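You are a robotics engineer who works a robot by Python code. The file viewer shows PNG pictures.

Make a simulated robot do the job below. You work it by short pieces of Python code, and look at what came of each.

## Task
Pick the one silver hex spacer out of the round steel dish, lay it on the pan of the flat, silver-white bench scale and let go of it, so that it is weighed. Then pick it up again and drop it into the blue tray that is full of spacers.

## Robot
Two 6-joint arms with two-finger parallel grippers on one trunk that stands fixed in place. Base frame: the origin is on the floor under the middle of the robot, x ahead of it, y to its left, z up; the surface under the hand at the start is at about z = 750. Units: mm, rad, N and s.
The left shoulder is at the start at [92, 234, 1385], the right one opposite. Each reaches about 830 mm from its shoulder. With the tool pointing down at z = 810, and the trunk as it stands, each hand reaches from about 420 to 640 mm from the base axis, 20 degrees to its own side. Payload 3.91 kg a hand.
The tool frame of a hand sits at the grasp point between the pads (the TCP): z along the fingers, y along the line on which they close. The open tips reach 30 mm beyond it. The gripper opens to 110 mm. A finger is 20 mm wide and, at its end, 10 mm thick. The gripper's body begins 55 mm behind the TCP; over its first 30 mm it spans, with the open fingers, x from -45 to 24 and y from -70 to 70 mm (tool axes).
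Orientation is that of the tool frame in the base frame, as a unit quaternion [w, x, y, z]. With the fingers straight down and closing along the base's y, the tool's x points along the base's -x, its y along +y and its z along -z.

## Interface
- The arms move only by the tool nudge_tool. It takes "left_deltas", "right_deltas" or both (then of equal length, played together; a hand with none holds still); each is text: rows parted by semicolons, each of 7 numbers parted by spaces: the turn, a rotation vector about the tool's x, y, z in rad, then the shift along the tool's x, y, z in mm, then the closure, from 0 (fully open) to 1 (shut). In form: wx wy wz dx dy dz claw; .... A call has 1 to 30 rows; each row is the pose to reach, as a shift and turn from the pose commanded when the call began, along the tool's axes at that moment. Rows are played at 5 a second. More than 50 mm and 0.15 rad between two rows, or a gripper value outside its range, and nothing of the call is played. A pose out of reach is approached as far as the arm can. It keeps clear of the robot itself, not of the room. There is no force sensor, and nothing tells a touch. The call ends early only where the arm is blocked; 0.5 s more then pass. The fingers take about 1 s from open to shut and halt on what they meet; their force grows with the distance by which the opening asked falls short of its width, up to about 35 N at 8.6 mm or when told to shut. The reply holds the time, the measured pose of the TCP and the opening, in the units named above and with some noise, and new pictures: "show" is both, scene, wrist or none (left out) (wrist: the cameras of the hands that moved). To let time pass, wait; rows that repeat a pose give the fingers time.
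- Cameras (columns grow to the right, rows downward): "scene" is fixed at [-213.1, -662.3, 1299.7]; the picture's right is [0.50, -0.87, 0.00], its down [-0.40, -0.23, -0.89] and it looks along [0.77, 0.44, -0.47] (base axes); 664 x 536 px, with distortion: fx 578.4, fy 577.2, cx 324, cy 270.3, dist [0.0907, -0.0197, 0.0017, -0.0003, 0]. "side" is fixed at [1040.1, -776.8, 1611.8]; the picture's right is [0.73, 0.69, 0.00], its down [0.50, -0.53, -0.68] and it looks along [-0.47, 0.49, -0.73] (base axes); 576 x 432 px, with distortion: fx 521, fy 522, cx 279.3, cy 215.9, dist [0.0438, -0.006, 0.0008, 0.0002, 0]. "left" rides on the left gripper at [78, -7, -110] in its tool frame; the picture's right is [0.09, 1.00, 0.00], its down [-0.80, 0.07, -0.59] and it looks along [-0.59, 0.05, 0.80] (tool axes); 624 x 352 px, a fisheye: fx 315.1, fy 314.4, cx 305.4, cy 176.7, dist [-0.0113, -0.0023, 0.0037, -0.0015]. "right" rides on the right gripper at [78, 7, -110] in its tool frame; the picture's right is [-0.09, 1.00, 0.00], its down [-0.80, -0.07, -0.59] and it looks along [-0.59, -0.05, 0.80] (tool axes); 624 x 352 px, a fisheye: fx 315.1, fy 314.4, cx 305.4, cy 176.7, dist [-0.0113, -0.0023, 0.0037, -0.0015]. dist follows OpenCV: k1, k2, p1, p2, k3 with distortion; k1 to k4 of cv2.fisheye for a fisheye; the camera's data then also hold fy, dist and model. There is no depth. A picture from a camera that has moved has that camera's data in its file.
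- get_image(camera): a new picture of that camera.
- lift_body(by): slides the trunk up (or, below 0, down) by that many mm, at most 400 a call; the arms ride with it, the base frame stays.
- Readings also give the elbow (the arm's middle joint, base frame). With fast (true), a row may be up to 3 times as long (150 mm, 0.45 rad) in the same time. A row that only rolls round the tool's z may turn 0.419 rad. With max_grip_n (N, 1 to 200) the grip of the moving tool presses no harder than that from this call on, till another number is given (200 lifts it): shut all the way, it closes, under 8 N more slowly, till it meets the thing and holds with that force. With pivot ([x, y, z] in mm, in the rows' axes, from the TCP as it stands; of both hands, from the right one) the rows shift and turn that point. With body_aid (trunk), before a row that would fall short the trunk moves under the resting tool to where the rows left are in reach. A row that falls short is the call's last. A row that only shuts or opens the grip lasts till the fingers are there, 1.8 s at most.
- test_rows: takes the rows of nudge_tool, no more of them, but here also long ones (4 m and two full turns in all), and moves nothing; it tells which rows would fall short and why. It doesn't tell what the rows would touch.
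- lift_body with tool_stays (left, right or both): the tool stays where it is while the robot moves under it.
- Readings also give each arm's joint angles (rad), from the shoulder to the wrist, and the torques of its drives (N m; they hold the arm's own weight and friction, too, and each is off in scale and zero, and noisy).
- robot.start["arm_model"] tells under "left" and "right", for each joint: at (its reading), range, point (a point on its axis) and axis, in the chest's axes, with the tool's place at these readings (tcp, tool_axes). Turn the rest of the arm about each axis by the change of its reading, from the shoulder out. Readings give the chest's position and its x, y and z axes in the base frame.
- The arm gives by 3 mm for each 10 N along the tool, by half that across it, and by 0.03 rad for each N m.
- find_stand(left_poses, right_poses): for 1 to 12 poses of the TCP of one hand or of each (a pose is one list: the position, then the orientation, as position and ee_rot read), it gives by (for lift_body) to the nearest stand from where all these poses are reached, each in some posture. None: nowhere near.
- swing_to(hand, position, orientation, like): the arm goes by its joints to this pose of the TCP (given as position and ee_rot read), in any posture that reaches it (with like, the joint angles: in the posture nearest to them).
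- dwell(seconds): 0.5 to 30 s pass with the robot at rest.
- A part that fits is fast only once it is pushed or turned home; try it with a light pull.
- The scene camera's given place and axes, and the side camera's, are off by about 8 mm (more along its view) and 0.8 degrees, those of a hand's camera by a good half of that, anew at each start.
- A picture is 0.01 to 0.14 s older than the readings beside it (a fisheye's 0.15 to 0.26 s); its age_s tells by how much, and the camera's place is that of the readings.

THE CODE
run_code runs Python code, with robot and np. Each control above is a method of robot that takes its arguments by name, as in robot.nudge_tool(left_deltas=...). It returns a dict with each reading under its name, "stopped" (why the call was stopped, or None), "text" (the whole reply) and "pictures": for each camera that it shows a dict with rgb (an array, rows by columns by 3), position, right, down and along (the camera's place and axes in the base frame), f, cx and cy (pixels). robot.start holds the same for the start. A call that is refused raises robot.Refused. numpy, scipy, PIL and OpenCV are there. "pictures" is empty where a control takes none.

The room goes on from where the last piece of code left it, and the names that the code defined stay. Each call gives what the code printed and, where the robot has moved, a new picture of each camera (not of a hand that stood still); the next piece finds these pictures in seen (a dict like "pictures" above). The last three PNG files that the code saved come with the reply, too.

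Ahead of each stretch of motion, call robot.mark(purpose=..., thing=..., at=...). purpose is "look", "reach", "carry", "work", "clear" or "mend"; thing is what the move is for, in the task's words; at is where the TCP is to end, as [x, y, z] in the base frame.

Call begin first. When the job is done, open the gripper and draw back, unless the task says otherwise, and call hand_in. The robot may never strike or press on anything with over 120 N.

Request:
begin()

```text
The code runs in /workdir/runs/start0.
time_s: 0.0
left_position: [641.3, 234.8, 993.6]
left_ee_rot: [-0.001, 0.001, 1.0, 0.001]
left_finger_gap: 110.2
left_joint angles: [0.771, 0.159, 0.0, 1.011, 0.188, -1.763, 0.101]
left_joint torques: [17.99, 4.32, 0.1, 5.26, -0.18, 0.16, 0.04]
left_elbow: [350.1, 260.9, 1147.2]
right_position: [363.9, -499.8, 1125.4]
right_ee_rot: [-0.001, 0.001, 1.0, 0.0]
right_finger_gap: 109.9
right_joint angles: [-0.127, 1.468, 0.0, 1.97, 1.429, -1.494, 0.367]
right_joint torques: [4.72, 12.92, -0.18, 0.55, -0.07, -0.03, 0.06]
right_elbow: [82.0, -583.1, 1341.6]
trunk travel left (down, up): [-875.0, 65.0]
chest position: [5.4, -1.8, 1379.5]
chest axes: [[1.0, 0.0, -0.0038], [0.0, 1.0, 0.0016], [0.0038, -0.0016, 1.0]]
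at 0 s; pictures: scene, right, left, side
```

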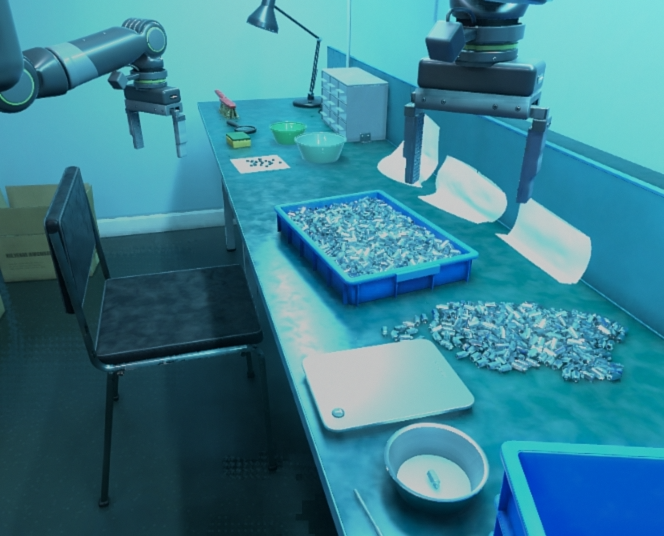

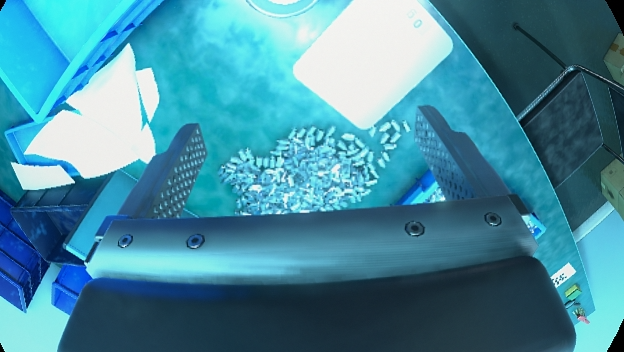

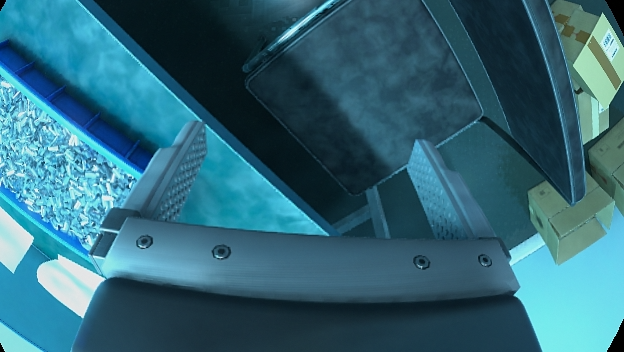

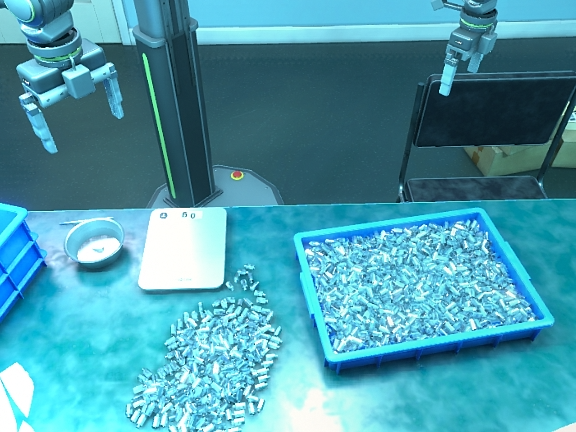

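```python
import numpy as np, cv2
from PIL import Image
S=robot.start
print(S.keys())
for k,v in S['pictures'].items():
    print(k,{a:(b if a!='rgb' else b.shape) for a,b in v.items()})
print(S['arm_model'])
def crop(p,box,s,name):
    im=Image.fromarray(p['rgb']).crop(box)
    im=im.resize((int(im.width*s),int(im.height*s)),Image.BICUBIC); im.save(name)
crop(S['pictures']['scene'],(290,320,530,536),4.5,'a.png')
crop(S['pictures']['side'],(30,180,270,320),5,'b.png')
crop(S['pictures']['right'],(200,0,480,160),4,'c.png')
```

```text
dict_keys(['stopped', 'text', 'time_s', 'left_position', 'left_ee_rot', 'left_finger_gap', 'left_joint angles', 'left_joint torques', 'left_elbow', 'right_position', 'right_ee_rot', 'right_finger_gap', 'right_joint angles', 'right_joint torques', 'right_elbow', 'trunk travel left (down, up)', 'chest position', 'chest axes', 'pictures', 'arm_model'])
scene {'position': array([-213.1, -662.3, 1299.7]), 'right': array([ 0.4999, -0.8661,  0.    ]), 'down': array([-0.4028, -0.2325, -0.8853]), 'along': array([ 0.7667,  0.4425, -0.4651]), 'f': 578.4, 'cx': 324.0, 'cy': 270.3, 'fy': 577.2, 'dist': array([ 0.0907, -0.0197,  0.0017, -0.0003,  0.    ]), 'model': 'radial', 'age_s': 0.016, 'rgb': (536, 664, 3)}
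right {'position': array([ 286.9, -492.2, 1236.4]), 'right': array([0.087 , 0.9962, 0.0029]), 'down': array([ 0.8025, -0.0717,  0.5924]), 'along': array([ 0.5903, -0.0493, -0.8057]), 'f': 315.1, 'cx': 305.4, 'cy': 176.7, 'fy': 314.4, 'dist': array([-0.0113, -0.0023,  0.0037, -0.0015]), 'model': 'fisheye', 'age_s': 0.187, 'rgb': (352, 624, 3)}
left {'position': array([ 563.6,  228.4, 1102.1]), 'right': array([-8.720e-02,  9.962e-01,  5.000e-04]), 'down': array([0.8019, 0.0699, 0.5933]), 'along': array([ 0.591 ,  0.0521, -0.805 ]), 'f': 315.1, 'cx': 305.4, 'cy': 176.7, 'fy': 314.4, 'dist': array([-0.0113, -0.0023,  0.0037, -0.0015]), 'model': 'fisheye', 'age_s': 0.215, 'rgb': (352, 624, 3)}
side {'position': array([1040.1, -776.8, 1611.8]), 'right': array([0.727 , 0.6866, 0.    ]), 'down': array([ 0.503 , -0.5326, -0.6806]), 'along': array([-0.4673,  0.4949, -0.7326]), 'f': 521.0, 'cx': 279.3, 'cy': 215.9, 'fy': 522.0, 'dist': array([ 0.0438, -0.006 ,  0.0008,  0.0002,  0.    ]), 'model': 'radial', 'age_s': 0.02, 'rgb': (432, 576, 3)}
{'left': {'at': [0.77231, 0.15865, 0.0, 1.01002, 0.18797, -1.76226, 0.10158], 'range': [[-1.15192, 2.96706], [-0.40143, 2.56563], [0.0, 0.0], [0.03491, 2.51327], [-2.86234, 2.86234], [-2.00713, 2.00713], [-3.00197, 3.00197]], 'point': [[74.8, 167.3, 0.2], [86.9, 236.1, 4.9], [160.1, 245.2, -69.8], [345.3, 263.0, -230.5], [440.0, 257.1, -231.5], [632.4, 237.6, -192.6], [632.7, 237.5, -247.6]], 'axis': [[0.0009, -0.9693, -0.2458], [0.7138, -0.1715, 0.6791], [0.0, 0.0, 0.0], [-0.063, -0.9813, -0.1816], [-0.9754, 0.0991, -0.1969], [-0.1014, -0.9948, 0.0016], [-0.0065, 0.0023, 1.0]], 'slides': [False, False, False, False, False, False, False], 'tcp': [633.6, 237.2, -382.6], 'tool_axes': [[-1.0, -0.0001, -0.0065], [-0.0001, 1.0, -0.0023], [0.0065,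 -0.0023, -1.0]]}, 'right': {'at': [-0.12741, 1.46765, 0.0, 1.96995, 1.4289, -1.49435, 0.36634], 'range': [[-1.15192, 2.96706], [-0.40143, 2.56563], [0.0, 0.0], [0.03491, 2.51327], [-2.86234, 2.86234], [-2.00713, 2.00713], [-3.00197, 3.00197]], 'point': [[74.8, -162.7, 0.7], [72.6, -232.7, 1.0], [68.0, -337.1, -9.4], [77.2, -581.3, -36.0], [170.5, -566.7, -45.4], [354.2, -496.2, -59.5], [354.5, -496.3, -114.5]], 'axis': [[-0.0009, -0.9685, 0.249], [-0.9923, 0.0316, 0.1193], [0.0, 0.0, 0.0], [0.1155, -0.1032, 0.9879], [0.9313, 0.3573, -0.0716], [0.3584, -0.9335, 0.0037], [0.0058, -0.0018, -1.0]], 'slides': [False, False, False, False, False, False, False], 'tcp': [355.3, -496.6, -249.5], 'tool_axes': [[-1.0, -0.0003, -0.0058], [-0.0003, 1.0, -0.0018], [0.0058, -0.0018, -1.0]]}}
at 0 s; pictures: a.png, b.png, c.png
```

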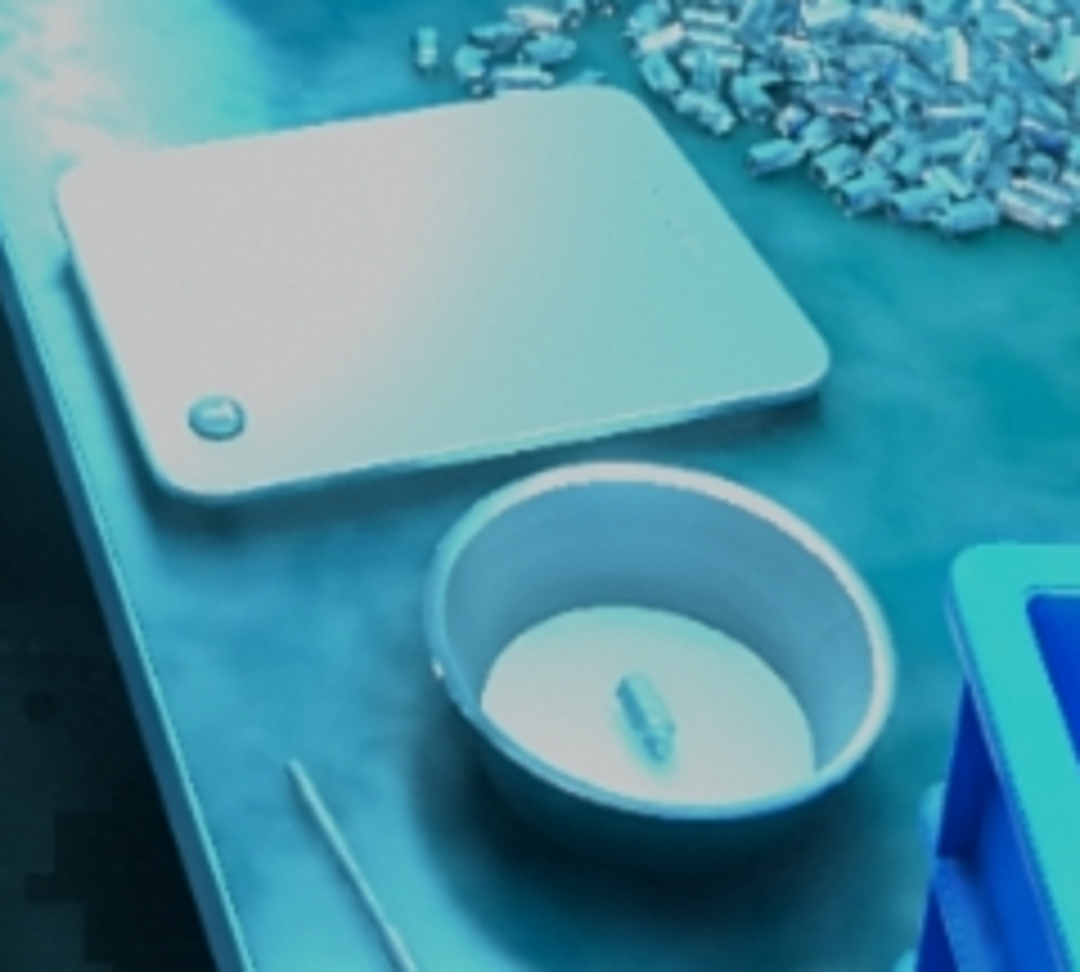

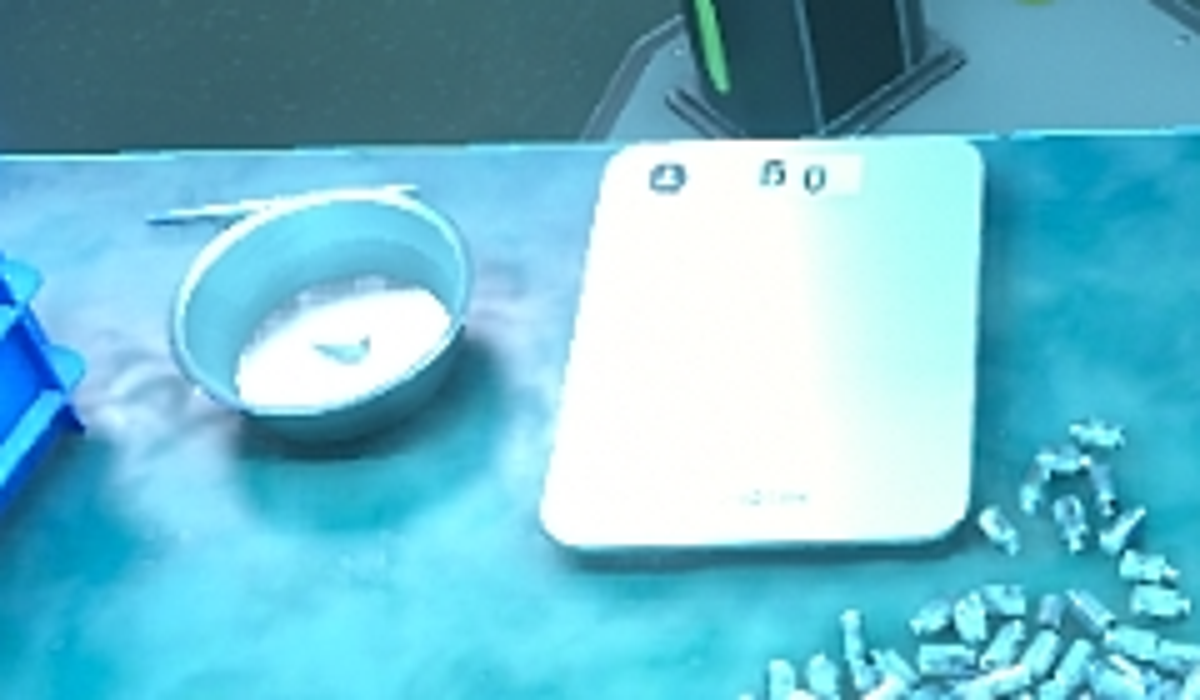

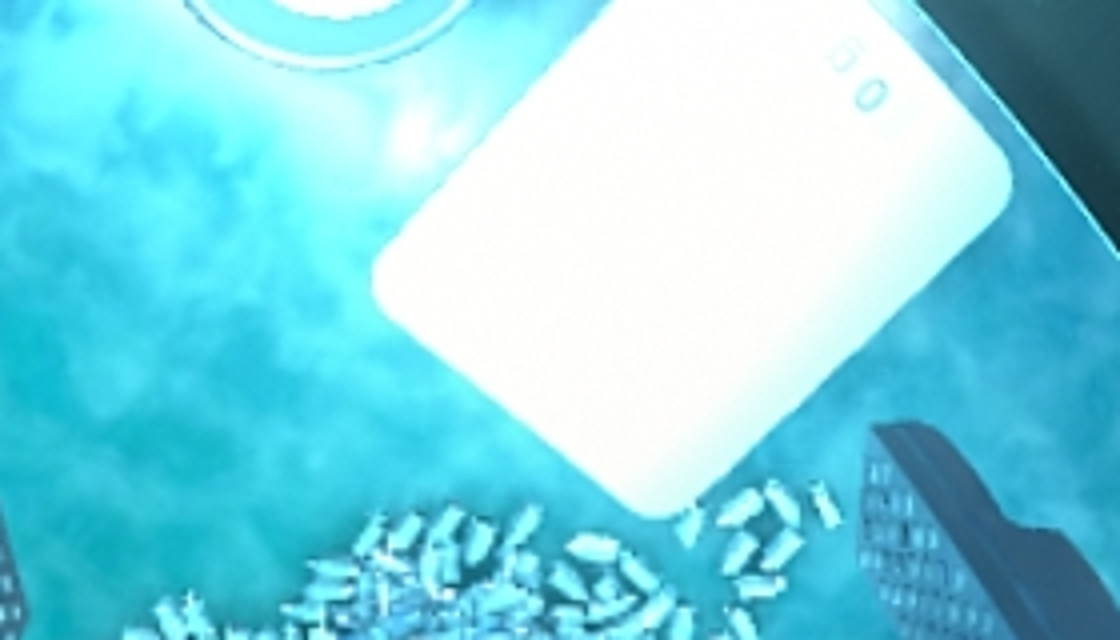

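```python
from scipy.spatial.transform import Rotation as Rot
from scipy.optimize import least_squares
def Km(p): return np.array([[p['f'],0,p['cx']],[0,p['fy'],p['cy']],[0,0,1.]])
def Rm(p):
    R=np.array([p['right'],p['down'],p['along']]).T
    u,_,vt=np.linalg.svd(R); return u@vt
def ray(p,uv):
    a=np.array(uv,float).reshape(1,1,2)
    if p['model']=='fisheye': n=cv2.fisheye.undistortPoints(a,Km(p),np.array(p['dist'],float)).ravel()
    else: n=cv2.undistortPoints(a,Km(p),np.array(p['dist'],float)).ravel()
    d=Rm(p)@np.array([n[0],n[1],1]); return np.array(p['position'],float),d/np.linalg.norm(d)
def proj(p,X):
    X=np.atleast_2d(np.array(X,float)); c=(X-p['position'])@Rm(p)
    if p['model']=='fisheye': uv,_=cv2.fisheye.projectPoints(c.reshape(-1,1,3),np.zeros(3),np.zeros(3),Km(p),np.array(p['dist'],float))
    else: uv,_=cv2.projectPoints(c,np.zeros(3),np.zeros(3),Km(p),np.array(p['dist'],float))
    return uv.reshape(-1,2)
def onz(p,uv,z):
    o,d=ray(p,uv); return o+d*(z-o[2])/d[2]
def tri(*obs):
    A=np.zeros((3,3));b=np.zeros(3);rs=[ray(p,uv) for p,uv in obs]
    for o,d in rs:
        M=np.eye(3)-np.outer(d,d);A+=M;b+=M@o
    X=np.linalg.solve(A,b)
    return X.round(1),[round(float(np.linalg.norm(np.cross(X-o,d))),1) for o,d in rs]
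P=S['pictures'];sc=P['scene'];sd=P['side'];rc=P['right']
def A(x,y): return (290+(x+.5)/4.5-.5,320+(y+.5)/4.5-.5)
def B(x,y): return (30+(x+.5)/5-.5,180+(y+.5)/5-.5)
def C(x,y): return (200+(x+.5)/4-.5,(y+.5)/4-.5)
print('spacer',tri((sc,A(645,715)),(sd,B(345,345))))
print('button',tri((sc,A(217,417)),(sd,B(667,178))))
print('corner far right',tri((sc,A(826,375)),(sd,B(548,538)),(rc,C(372,283))))
print('corner far left',tri((sc,A(620,88)),(sd,B(962,530)),(rc,C(655,520))))
print('corner near left',tri((sc,A(62,180)),(sd,B(978,147)),(rc,C(1012,182))))
print('corner near right',tri((sc,A(180,492)),(sd,B(618,148))))
print('rim centre',tri((sc,A(660,640)),(sd,B(320,305))))
print('stick end',tri((sc,A(292,763)),(sd,B(417,190))))
print('tray',tri((sc,(276,208)),(sd,(484,209))),tri((sc,(347,283)),(sd,(295,235))),tri((sc,(478,254)),(sd,(328,361))),tri((sc,(380,191)),(sd,(553,321))))
for n,p in (('scene',sc),('side',sd)):
    for h in ('right','left'):
        c=np.array(S[h+'_position'])
        print(n,h,proj(p,[c+[0,60,-30],c+[0,-60,-30]]))
crop(sc,(380,0,580,220),4,'a.png')
crop(sd,(0,20,160,180),5,'b.png')
crop(sc,(400,450,470,510),14,'c.png')
```

```text
spacer (array([ 283.5, -526.7,  758.8]), [2.6, 2.6])
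button (array([ 314.7, -380.7,  770.2]), [1.8, 1.8])
corner far right (array([ 429.6, -527.1,  763.8]), [2.0, 4.4, 4.2])
corner far left (array([ 544.5, -416.1,  763.1]), [2.1, 1.4, 3.0])
corner near left (array([ 395.5, -270.5,  765.3]), [3.6, 2.3, 5.6])
corner near right (array([ 283.7, -384.7,  769. ]), [0.9, 0.9])
rim centre (array([ 282.6, -529.2,  786.9]), [3.1, 3.1])
stick end (array([ 226. , -452.8,  754.4]), [3.0, 3.0])
tray (array([829.5,  74.2, 802.9]), [6.7, 6.7]) (array([ 584.6, -248.3,  803.2]), [0.8, 0.8]) (array([ 811.6, -415.4,  804.1]), [0.6, 0.6]) (array([1049.2,  -91.1,  804.7]), [5.6, 5.6])
scene right [[411.39233321 176.23567676]
 [524.34753044 194.92743535]]
scene left [[133.34013995 143.03120047]
 [176.90430425 151.54601463]]
side right [[121.04096673 113.49636208]
 [ 54.84129226 147.5629802 ]]
side left [[475.98646055  70.05894901]
 [447.64413945  92.40410466]]
at 0 s; pictures: a.png, b.png, c.png
```

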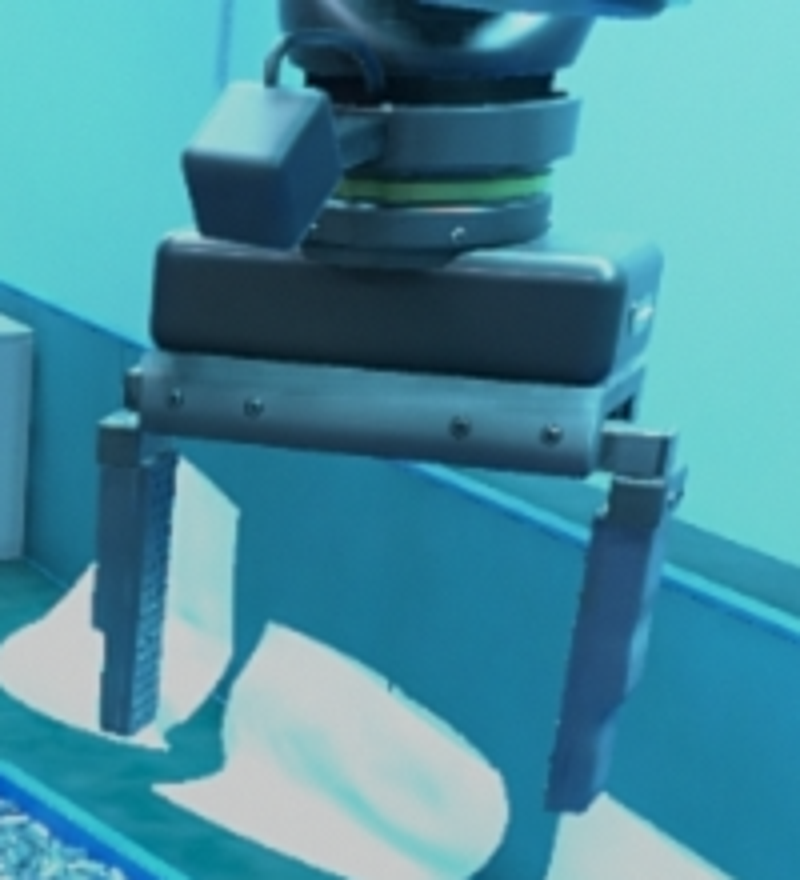

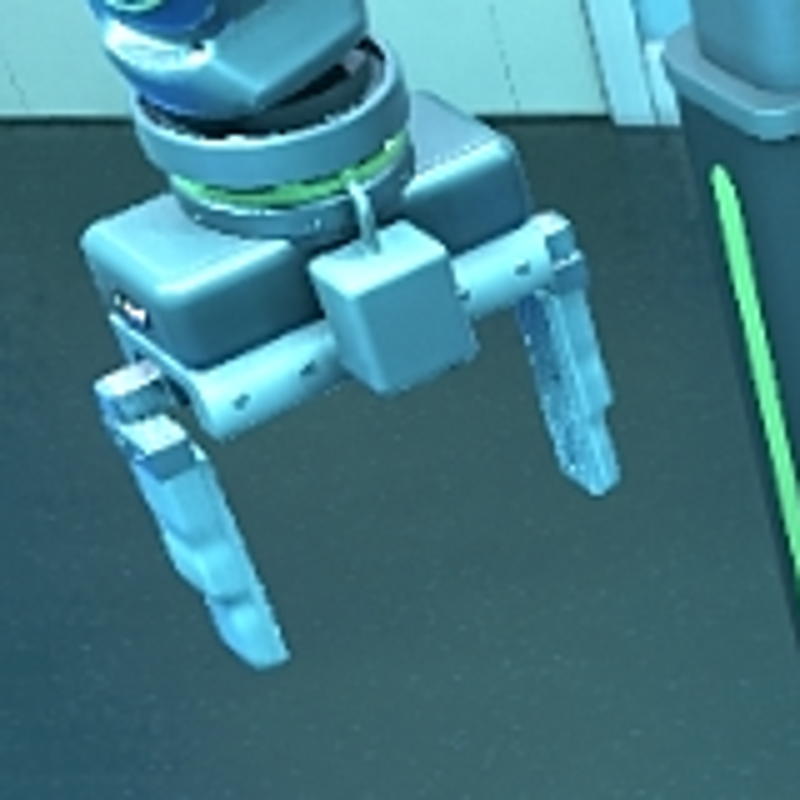

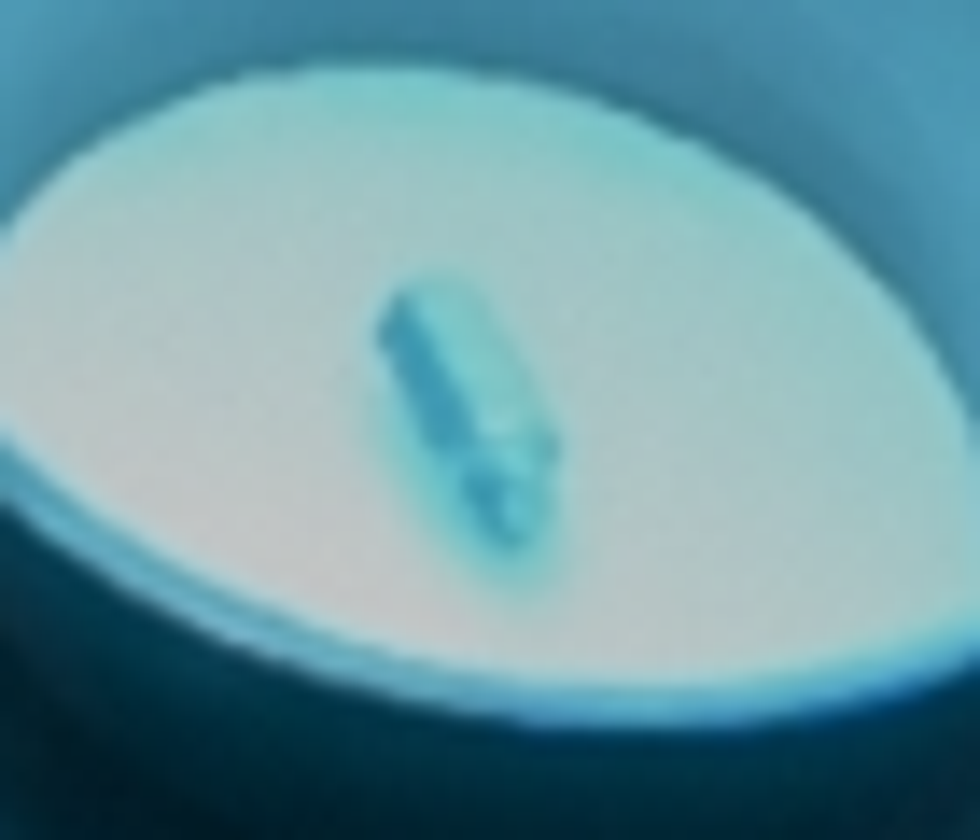

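```python
def Cc(x,y): return (400+(x+.5)/14-.5,450+(y+.5)/14-.5)
for z in (755,758):
    a=onz(sc,Cc(425,305),z);b=onz(sc,Cc(510,470),z);c=onz(sc,Cc(512,520),z)
    print(a,b,c,np.degrees(np.arctan2(*(a-b)[1::-1])),np.linalg.norm(a-b),np.linalg.norm(onz(sc,Cc(380,340),z)-onz(sc,Cc(475,300),z)))
print('bin corner',tri((sc,(503,443)),(sd,(26,209))))
print('cam box',proj(sc,rc['position']),proj(sd,rc['position']))
print('box',tri((sc,(446,41)),(sd,(78,61))))
for uv in [(430,630),(660,462),(893,660),(680,820)]:
    print(onz(sc,A(*uv),790).round(1))
for uv in [(483,700),(620,606),(813,745)]:
    print(onz(sc,A(*uv),752).round(1))
crop(sd,(0,170,140,330),6,'a.png')
crop(sc,(440,400,664,536),4,'b.png')
crop(sd,(70,225,130,275),16,'c.png')
```

```text
[ 296.11803246 -516.0902254   755.        ] [ 282.9363791  -528.49868858  755.        ] [ 278.05076611 -530.4409033   755.        ] 43.269368558436575 18.103202584112793 9.961971267174405
[ 293.31345361 -516.89549311  758.        ] [ 280.20439978 -529.23561521  758.        ] [ 275.34569488 -531.16713295  758.        ] 43.26936855843649 18.00349704390287 9.907104526213237
bin corner (array([ 228. , -604.7,  899.3]), [3.3, 3.3])
cam box [[447.39299561  48.54029757]] [[37.15632233 26.62490023]]
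box (array([ 365.4, -474.2, 1222.2]), [15.1, 15.1])
[ 253.5 -474.8  790. ]
[ 342.1 -504.4  790. ]
[ 304.4 -579.5  790. ]
[ 230. -550.  790.]
[ 273.1 -483.3  752. ]
[ 323.3 -502.9  752. ]
[ 303.5 -563.4  752. ]
at 0 s; pictures: a.png, b.png, c.png
```

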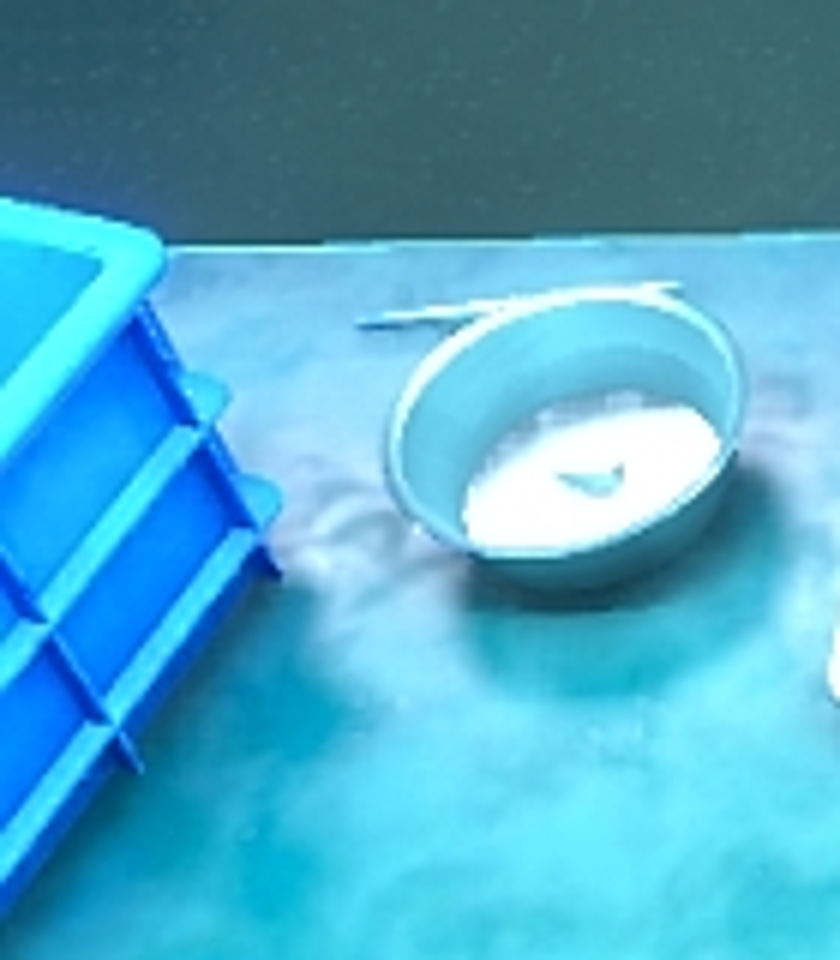

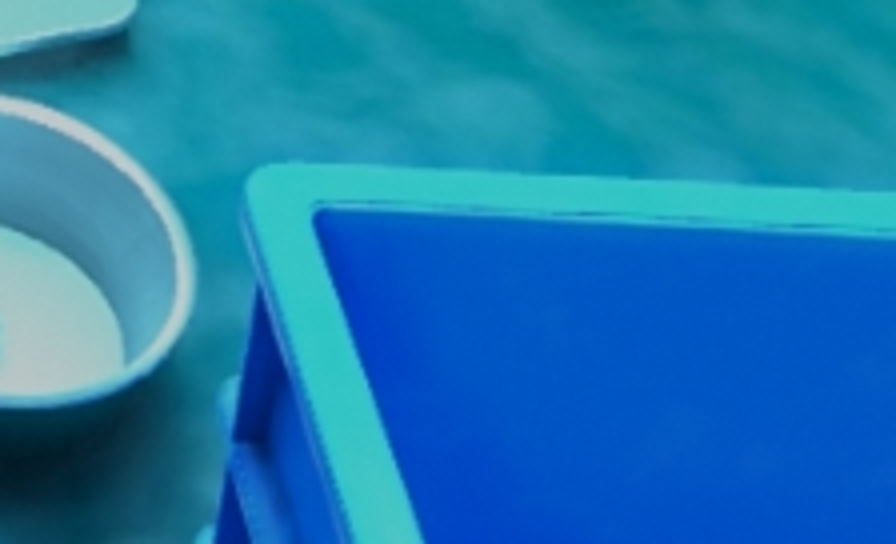

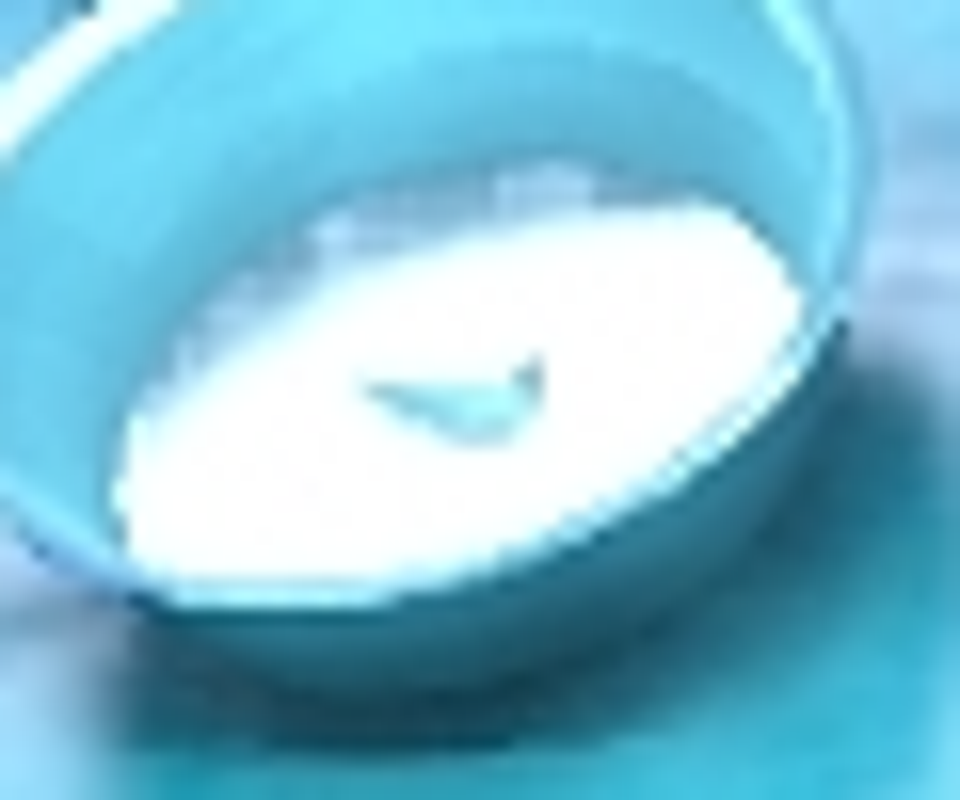

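```python
from scipy.spatial.transform import Slerp
from scipy.interpolate import CubicSpline, PchipInterpolator
R0=np.diag([-1.,1,-1])
def ori(yaw,tilt=0): return Rot.from_euler('z',yaw,degrees=True).as_matrix()@R0@Rot.from_euler('y',tilt,degrees=True).as_matrix()
def q2R(q): return Rot.from_quat([q[1],q[2],q[3],q[0]]).as_matrix()
cmd={'p':np.array(S['right_position'],float),'R':R0.copy(),'c':0.0}
def claw(g): return 1-g/110.
def rows_of(poses):
    out=[]
    for p,R,c in poses:
        w=Rot.from_matrix(cmd['R'].T@R).as_rotvec(); d=cmd['R'].T@(p-cmd['p'])
        out.append(' '.join('%.4f'%x for x in w)+' '+' '.join('%.2f'%x for x in d)+' %.4f'%c)
    return '; '.join(out)
def path(wps,n):
    # wps: list of (p,R,c) after the present pose; smooth curve, eased at both ends
    W=[(cmd['p'],cmd['R'],cmd['c'])]+wps
    L=[0]
    for a,b in zip(W[:-1],W[1:]):
        L.append(L[-1]+max(np.linalg.norm(np.array(b[0])-a[0]),250*Rot.from_matrix(a[1].T@b[1]).magnitude(),1e-3))
    L=np.array(L)/L[-1]
    fp=PchipInterpolator(L,np.array([w[0] for w in W],float)); fr=Slerp(L,Rot.from_matrix([w[1] for w in W]))
    t=np.arange(1,n+1)/n; s=np.clip(0.35*t+0.65*(3*t**2-2*t**3),0,1)
    return [(fp(x),fr(x).as_matrix(),float(np.interp(x,L,[w[2] for w in W]))) for x in s]
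log=[]
def play(poses,**kw):
    r=robot.nudge_tool(right_deltas=rows_of(poses),**kw)
    cmd.update(p=np.array(poses[-1][0],float),R=poses[-1][1],c=poses[-1][2])
    e=Rot.from_matrix(cmd['R'].T@q2R(r['right_ee_rot'])).as_rotvec()
    print('stopped',r['stopped'],'t',r['time_s'],'pos',r['right_position'],'cmd',cmd['p'].round(1),'rot err',e.round(3),'gap',r['right_finger_gap'])
    print('joints',r['right_joint angles'],'tq',r['right_joint torques'],'elbow',r['right_elbow'],'chest',r['chest position'])
    log.append(r); return r
Rg=ori(43,8); T=np.array([286,-524,755.]); G=T-30*Rg[:,2]
pre=G-115*Rg[:,2]
ps=path([(pre,Rg,claw(38))],10)
print(pre)
print(robot.test_rows(right_deltas=rows_of(ps+[(G,Rg,claw(38))]))['text'])
```

```text
[ 300.75879057 -510.23720514  898.58886997]
every row is in reach
at 0 s; pictures: scene, side
```

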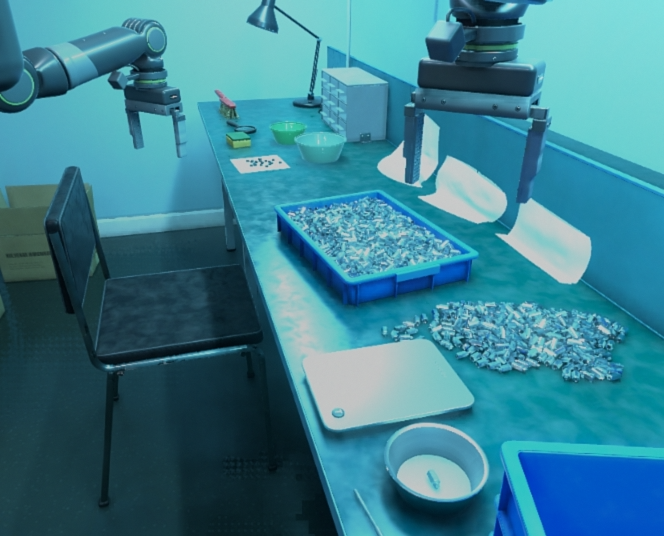

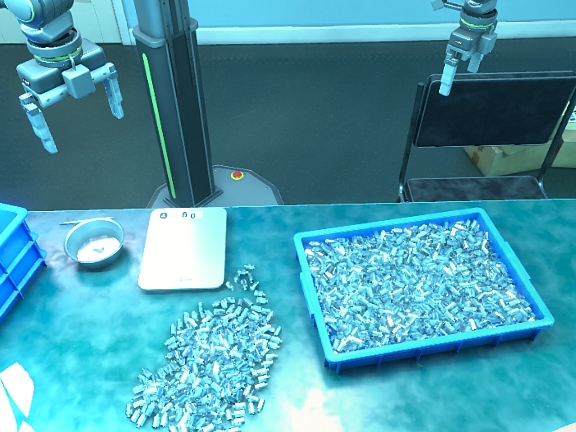

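```python
pre=G-75*Rg[:,2]
robot.mark(purpose='reach',thing='silver hex spacer in the steel dish',at=[float(x) for x in G.round(0)])
ps=path([(G-160*Rg[:,2]+[8,0,0],ori(36,7),claw(45)),(pre,Rg,claw(38))],11)
r=play(ps)
```

```text
stopped None t 3.0 pos [294.6, -513.2, 858.3] cmd [ 296.7 -514.   859. ] rot err [-0.007 -0.001 -0.003] gap 38.4
joints [-0.209, 0.73, 0.0, 1.571, 0.639, -1.466, -0.791] tq [2.57, 9.71, 0.04, 3.76, -0.24, -0.23, 0.09] elbow [32.5, -467.1, 1123.4] chest [5.0, -1.3, 1379.5]
at 3 s; pictures: scene, right, side
```

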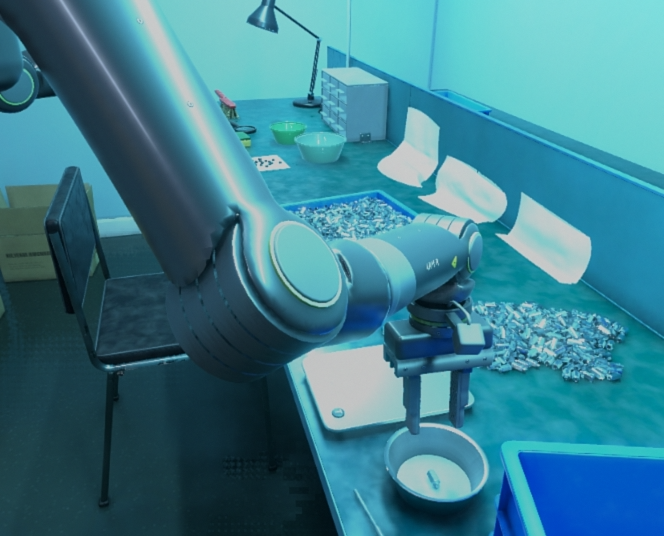

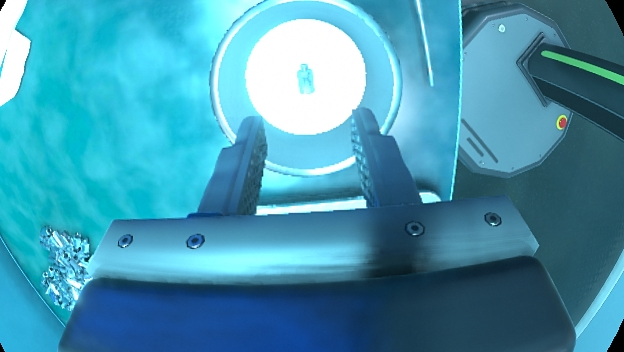

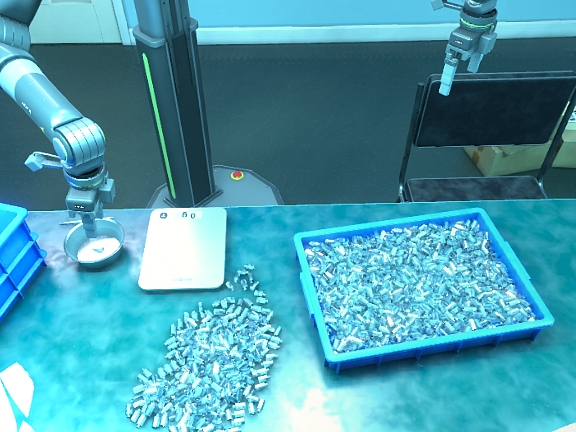

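```python
v1=dict(seen); r1=r
w1=robot.get_image(camera='right'); print(w1['text']); v1['right']=w1['pictures']['right']
print({a:b for a,b in v1['right'].items() if a!='rgb'})
crop(v1['right'],(200,0,440,200),5,'a.png')
crop(v1['right'],(280,50,332,106),16,'b.png')
crop(v1['scene'],(370,300,520,520),5,'c.png')
```

```text
taken
{'position': array([ 246.4, -550.6,  978.7]), 'right': array([-0.6162,  0.7876, -0.0039]), 'down': array([0.6906, 0.5427, 0.4781]), 'along': array([ 0.3787,  0.292 , -0.8783]), 'f': 315.1, 'cx': 305.4, 'cy': 176.7, 'fy': 314.4, 'dist': array([-0.0113, -0.0023,  0.0037, -0.0015]), 'model': 'fisheye', 'age_s': 0.179}
at 3 s; pictures: a.png, b.png, c.png
```

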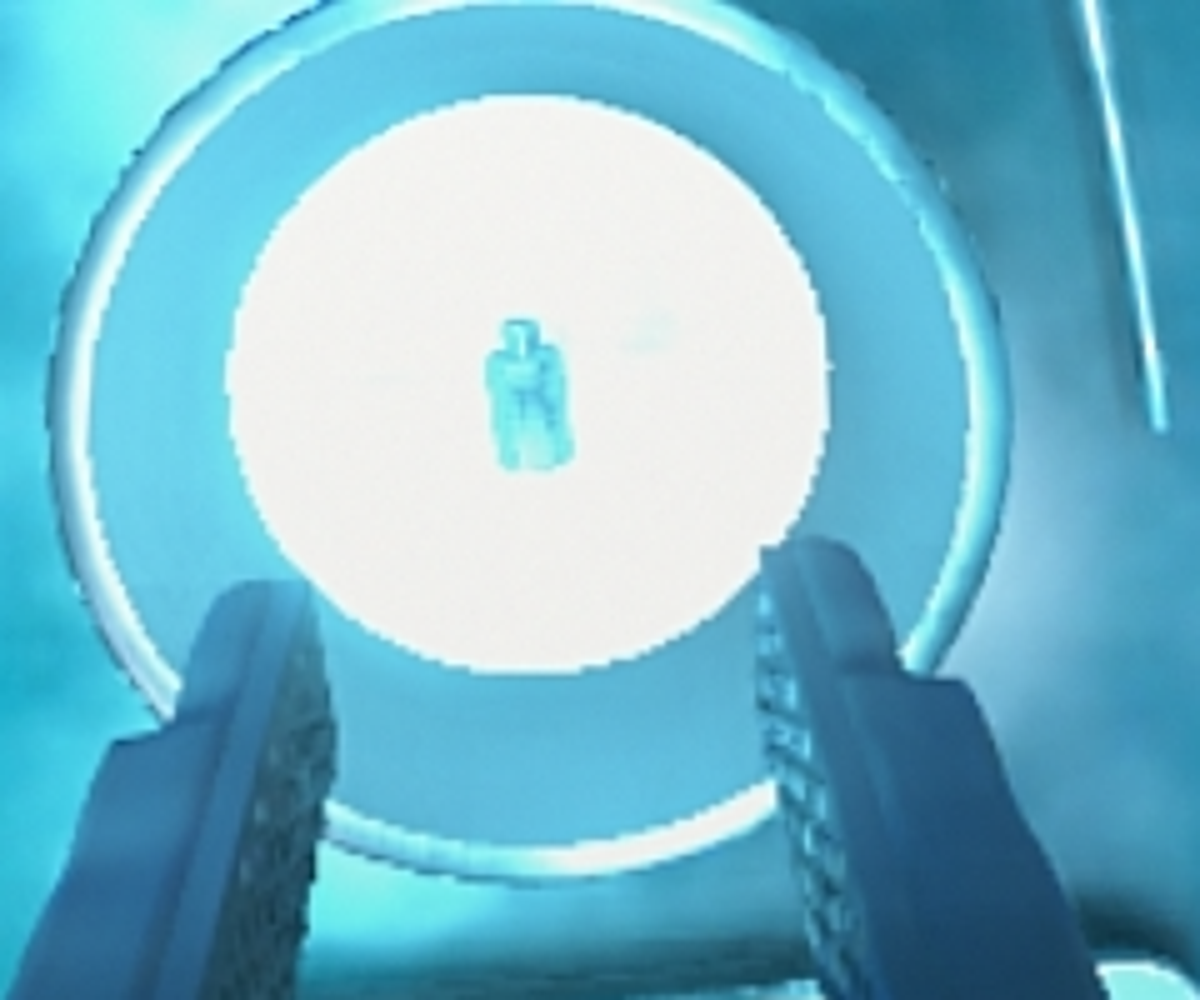

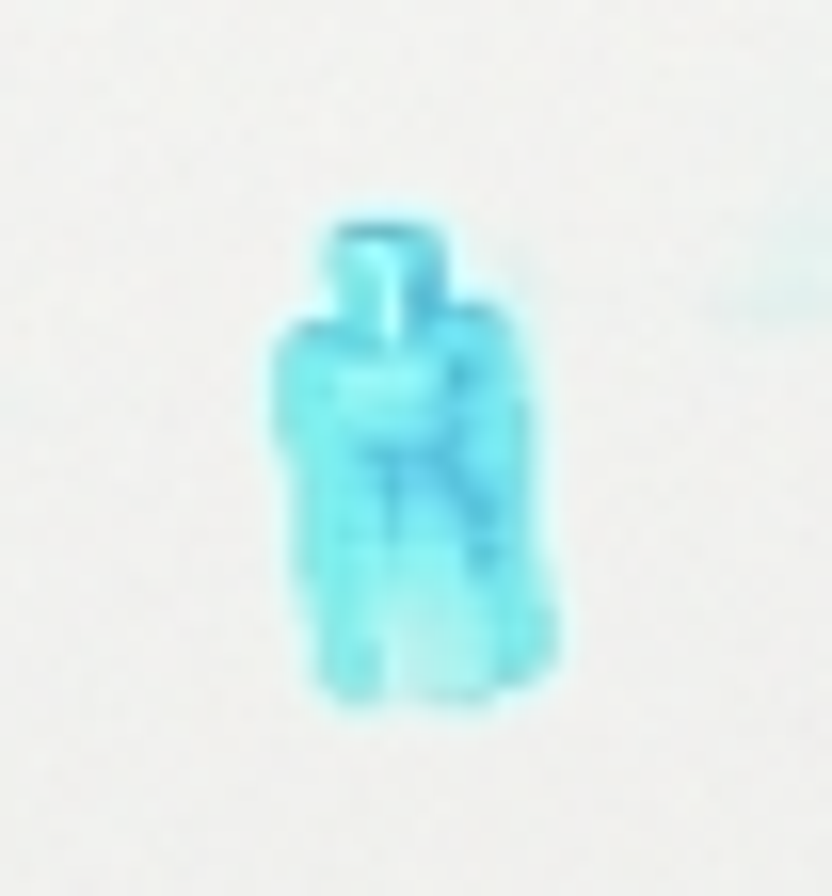

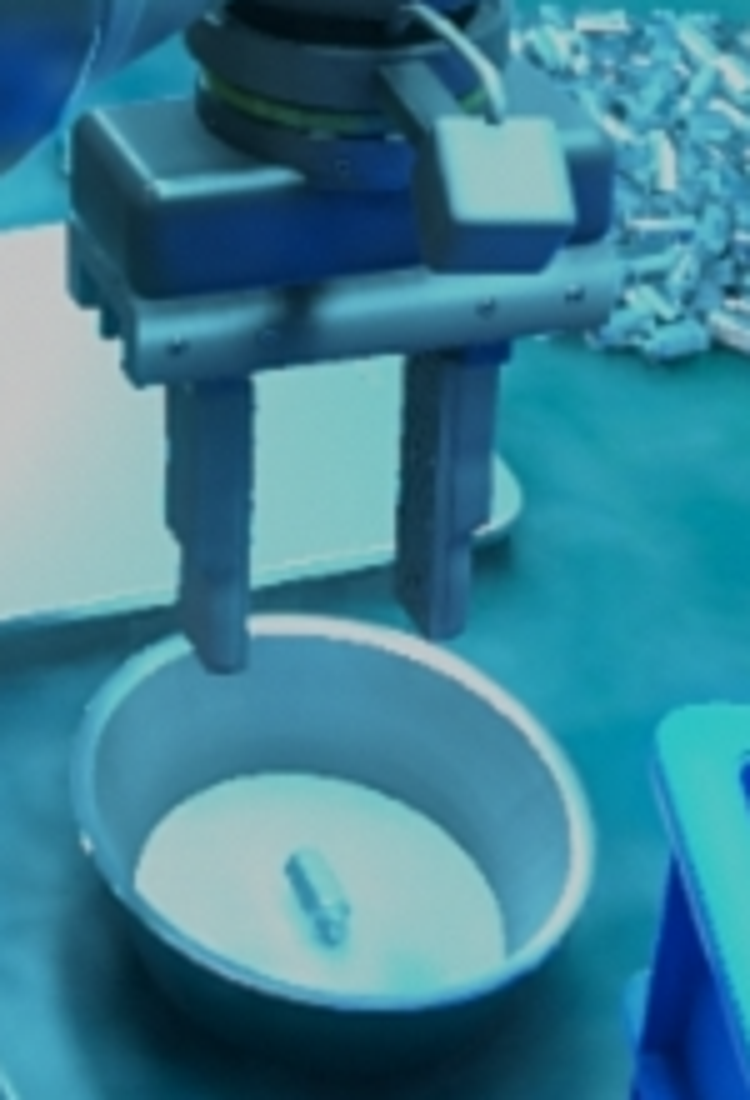

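```python
def U(box,s): return lambda x,y:(box[0]+(x+.5)/s-.5,box[1]+(y+.5)/s-.5)
wa=U((200,0),5); wb=U((280,50),16); s1=U((370,300),5); s0=U((380,0),4); d0=U((0,20),5)
def pose(r): return np.array(r['right_position'],float),q2R(r['right_ee_rot'])
def corr(p,x):
    q=dict(p); R=Rm(p); q['position']=np.array(p['position'])+R@x[:3]; R2=R@Rot.from_rotvec(x[3:]).as_matrix()
    q['right'],q['down'],q['along']=R2.T; return q
def edge(img,c,r0,r1,angs,ch=0):
    g=img[...,ch].astype(np.float32); out=[]
    for a in angs:
        rr=np.arange(r0,r1,.1); x=c[0]+rr*np.cos(np.radians(a)); y=c[1]+rr*np.sin(np.radians(a))
        v=cv2.remap(g,x.astype(np.float32)[None],y.astype(np.float32)[None],cv2.INTER_LINEAR).ravel()
        dv=np.convolve(np.gradient(v),np.hanning(15),'same'); i=8+np.argmin(dv[8:-8]); out.append((x[i],y[i]))
    return out
fw=edge(v1['right']['rgb'],wa(530,385),50,68,[a for a in range(0,360,15) if not(20<a<50 or 130<a<150)])
fs=edge(sc['rgb'],A(648,725),20,42,range(195,360,12))
print(np.round(fs,1).tolist())
camsraw={'sc':sc,'sd':sd,'w0':rc,'w1':v1['right']}
grp={'sc':0,'sd':1,'w0':2,'w1':2}
poses={0:pose(S),1:pose(r1)}
# tool-fixed points: (name, cam, pose, uv)
tobs=[('s+2','sc',0,s0(177,399)),('s+1','sc',0,s0(254,407)),('s-1','sc',0,s0(460,427)),('s-2','sc',0,s0(552,434)),
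('s+2','sc',1,s1(177,347)),('s-1','sc',1,s1(487,305)),('s-2','sc',1,s1(574,293)),
('s+2','w1',1,(492.6,218.7)),('s+1','w1',1,(414.5,228.7)),('s-1','w1',1,(195.4,241.3)),('s-2','w1',1,(125,241.3))]
tinit={'s+2':[22,58,-62],'s+1':[22,35,-62],'s-1':[22,-35,-62],'s-2':[22,-58,-62]}
kobs=[([10,19.2,30],'w1',1,wa(762,548)),([10,-19.2,30],'w1',1,wa(305,581)),([10,55,30],'w0',0,C(873,426)),
([10,19.2,30],'sc',1,s1(245,670)),([10,-19.2,30],'sc',1,s1(430,640)),([10,55,30],'sc',0,s0(132,736)),([10,-55,30],'sc',0,s0(547,810)),
([0,60,30],'sd',0,d0(595,487)),([0,-60,30],'sd',0,d0(262,660))]
wobs=[('button','sc',A(217,417)),('button','sd',B(667,178)),
('stick','sc',A(292,763)),('stick','sd',B(417,190)),('stick','w1',wa(1160,430)),
('cfr','sc',A(826,372)),('cfr','sd',B(548,538)),('cfr','w0',C(372,283)),
('cfl','sc',A(620,88)),('cfl','sd',B(962,530)),('cfl','w0',C(655,520)),
('cnl','sc',A(62,180)),('cnl','sd',B(978,147)),('cnl','w0',C(1012,182)),
('t1','sc',(347,283)),('t1','sd',(295,235)),('t2','sc',(478,254)),('t2','sd',(328,361)),
('bin','sc',(503,443)),('bin','sd',(26,209)),
('spc','sc',Cc(467,385)),('spc','w1',wb(412,505)),
('estop','sd',(237,175)),('estop','w1',(562,122))]
wn=sorted({o[0] for o in wobs}); tn=sorted(tinit)
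def build():
    global wn
    wn=sorted({o[0] for o in wobs})
    winit=[tri(*[(camsraw[c],uv) for n,c,uv in wobs if n==k])[0] for k in wn]
    return np.r_[np.zeros(18),np.ravel([tinit[k] for k in tn]),[286,-524,753,42],np.ravel(winit)]
circ=[('w1',fw),('sc',fs)]
def res(x,show=False):
    cams={k:corr(p,x[6*grp[k]:6*grp[k]+6]) for k,p in camsraw.items()}
    tp=dict(zip(tn,x[18:30].reshape(-1,3))); fc=x[30:34]; wp=dict(zip(wn,x[34:].reshape(-1,3)))
    o=[x[0:3]/[5,5,8],x[3:6]/.009,x[6:9]/[5,5,8],x[9:12]/.009,x[12:15]/[2.5,2.5,4],x[15:18]/.005]
    for n,c,k,uv in tobs:
        e=proj(cams[c],poses[k][0]+poses[k][1]@tp[n])[0]-uv; o.append(e/.7)
        if show: print(n,c,k,e.round(1))
    o.append(np.array([tp['s+2'][1]+tp['s-2'][1],tp['s+1'][1]+tp['s-1'][1]])/.3)
    t=np.array(list(tp.values())); o.append((t[:,0]-t[:,0].mean())/.2); o.append((t[:,2]-t[:,2].mean())/.2)
    for X,c,k,uv in kobs:
        e=proj(cams[c],poses[k][0]+poses[k][1]@np.array(X,float))[0]-uv; o.append(e/(2.5 if c[0]=='w' else 1.5))
        if show: print(X,c,k,e.round(1))
    for n,c,uv in wobs:
        e=proj(cams[c],wp[n])[0]-uv; o.append(e/(0.6 if n in('spc','button') else 1.3))
        if show: print(n,c,e.round(1))
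    for c,pts in circ:
        e=np.array([np.linalg.norm(onz(cams[c],uv,fc[2])[:2]-fc[:2])-fc[3] for uv in pts]); o.append(e/1.0)
        if show: print('circ',c,e.round(1))
    if show: print('tool',{k:v.round(1) for k,v in tp.items()},'\nfloor',fc.round(1),'\n',{k:v.round(1).tolist() for k,v in wp.items()},'\n',x[:18].reshape(3,6).round(4))
    return np.concatenate(o)
sol=least_squares(res,build(),loss='soft_l1',x_scale='jac'); _=res(sol.x,True)
cov=np.linalg.inv(sol.jac.T@sol.jac); print(np.sqrt(np.diag(cov))[30:34])
```

```text
[[397.5, 471.0], [401.4, 464.3], [407.1, 459.3], [413.8, 456.2], [420.3, 454.5], [426.6, 454.4], [432.2, 454.6], [437.6, 455.5], [442.6, 457.2], [447.5, 459.3], [452.7, 461.6], [457.6, 465.1], [462.3, 469.7], [466.5, 475.5]]
s+2 sc 0 [-0.2 -0.1]
s+1 sc 0 [ 0.4 -0.2]
s-1 sc 0 [ 0.2 -0.1]
s-2 sc 0 [-0.1  0.2]
s+2 sc 1 [0. 0.]
s-1 sc 1 [-0.3  0.2]
s-2 sc 1 [0.  0.3]
s+2 w1 1 [0.1 0.1]
s+1 w1 1 [-0.  -0.1]
s-1 w1 1 [-0.1  0.1]
s-2 w1 1 [0.1 0. ]
[10, 19.2, 30] w1 1 [-6.4 -0.7]
[10, -19.2, 30] w1 1 [ 6.9 -1.1]
[10, 55, 30] w0 0 [-5.1  0.7]
[10, 19.2, 30] sc 1 [ 2.9 -0.8]
[10, -19.2, 30] sc 1 [-2.9  0.4]
[10, 55, 30] sc 0 [0.5 0.1]
[10, -55, 30] sc 0 [-1.5 -0.9]
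[0, 60, 30] sd 0 [-0.1 -1. ]
[0, -60, 30] sd 0 [ 0.3 -1.2]
button sc [0. 0.]
button sd [ 0. -0.]
stick sc [ 0.1 -0.4]
stick sd [0.8 0.3]
stick w1 [ 0.1 -0.4]
cfr sc [-0.4 -0.1]
cfr sd [ 0.6 -0.1]
cfr w0 [-1.  -0.1]
cfl sc [-0.3  0. ]
cfl sd [-0.7  0.4]
cfl w0 [0.4 0.3]
cnl sc [-0.6 -0.3]
cnl sd [-0.2  0.3]
cnl w0 [-0.4  0.1]
t1 sc [-0.2 -0.2]
t1 sd [-0.2  0.3]
t2 sc [0.2 0.2]
t2 sd [ 0.2 -0.2]
bin sc [-0.2 -0.1]
bin sd [-0.4  0.4]
spc sc [0.2 0. ]
spc w1 [0.1 0.1]
estop sd [-0.   0.2]
estop w1 [0.2 0. ]
circ w1 [-0.1 -0.2  0.2 -0.2 -0.1 -0.2  0.1  0.3 -0.2  0.4 -0.1  0.2 -0.1 -0.2
 -0.   0.1  0.  -0.1  0.1  0.1  0.1]
circ sc [-0.1  0.   0.2  0.1  0.4 -0.2  0.2  0.1 -0.2 -0.5  0.2  0.1 -0.1 -0.2]
tool {'s+1': array([ 23.3,  25.2, -63.7]), 's+2': array([ 23.3,  45.9, -63.7]), 's-1': array([ 23.3, -25.1, -63.7]), 's-2': array([ 23.3, -45.9, -63.7])} 
floor [ 283.9 -524.2  749.7   44.2] 
 {'bin': [226.3, -603.2, 899.5], 'button': [313.7, -375.8, 768.8], 'cfl': [545.9, -414.9, 764.6], 'cfr': [431.0, -526.2, 765.6], 'cnl': [397.1, -267.0, 763.8], 'estop': [-73.8, 180.5, 269.4], 'spc': [284.2, -523.7, 757.0], 'stick': [224.9, -447.9, 751.4], 't1': [586.1, -243.0, 803.9], 't2': [813.6, -413.1, 807.0]} 
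 [[-1.04020e+00 -7.54900e-01 -1.55112e+01  2.20000e-03 -3.60000e-03
  -9.00000e-04]
 [ 1.23290e+00 -3.89770e+00 -2.08620e+00 -1.20000e-03  3.10000e-03
   3.90000e-03]
 [-1.06210e+00  1.75270e+00  1.85800e+00 -2.10000e-03 -5.00000e-04
  -1.10000e-03]]
[0.86824408 0.82211344 2.24490701 0.50127016]
at 3 s; pictures: none, as the robot has not moved
```

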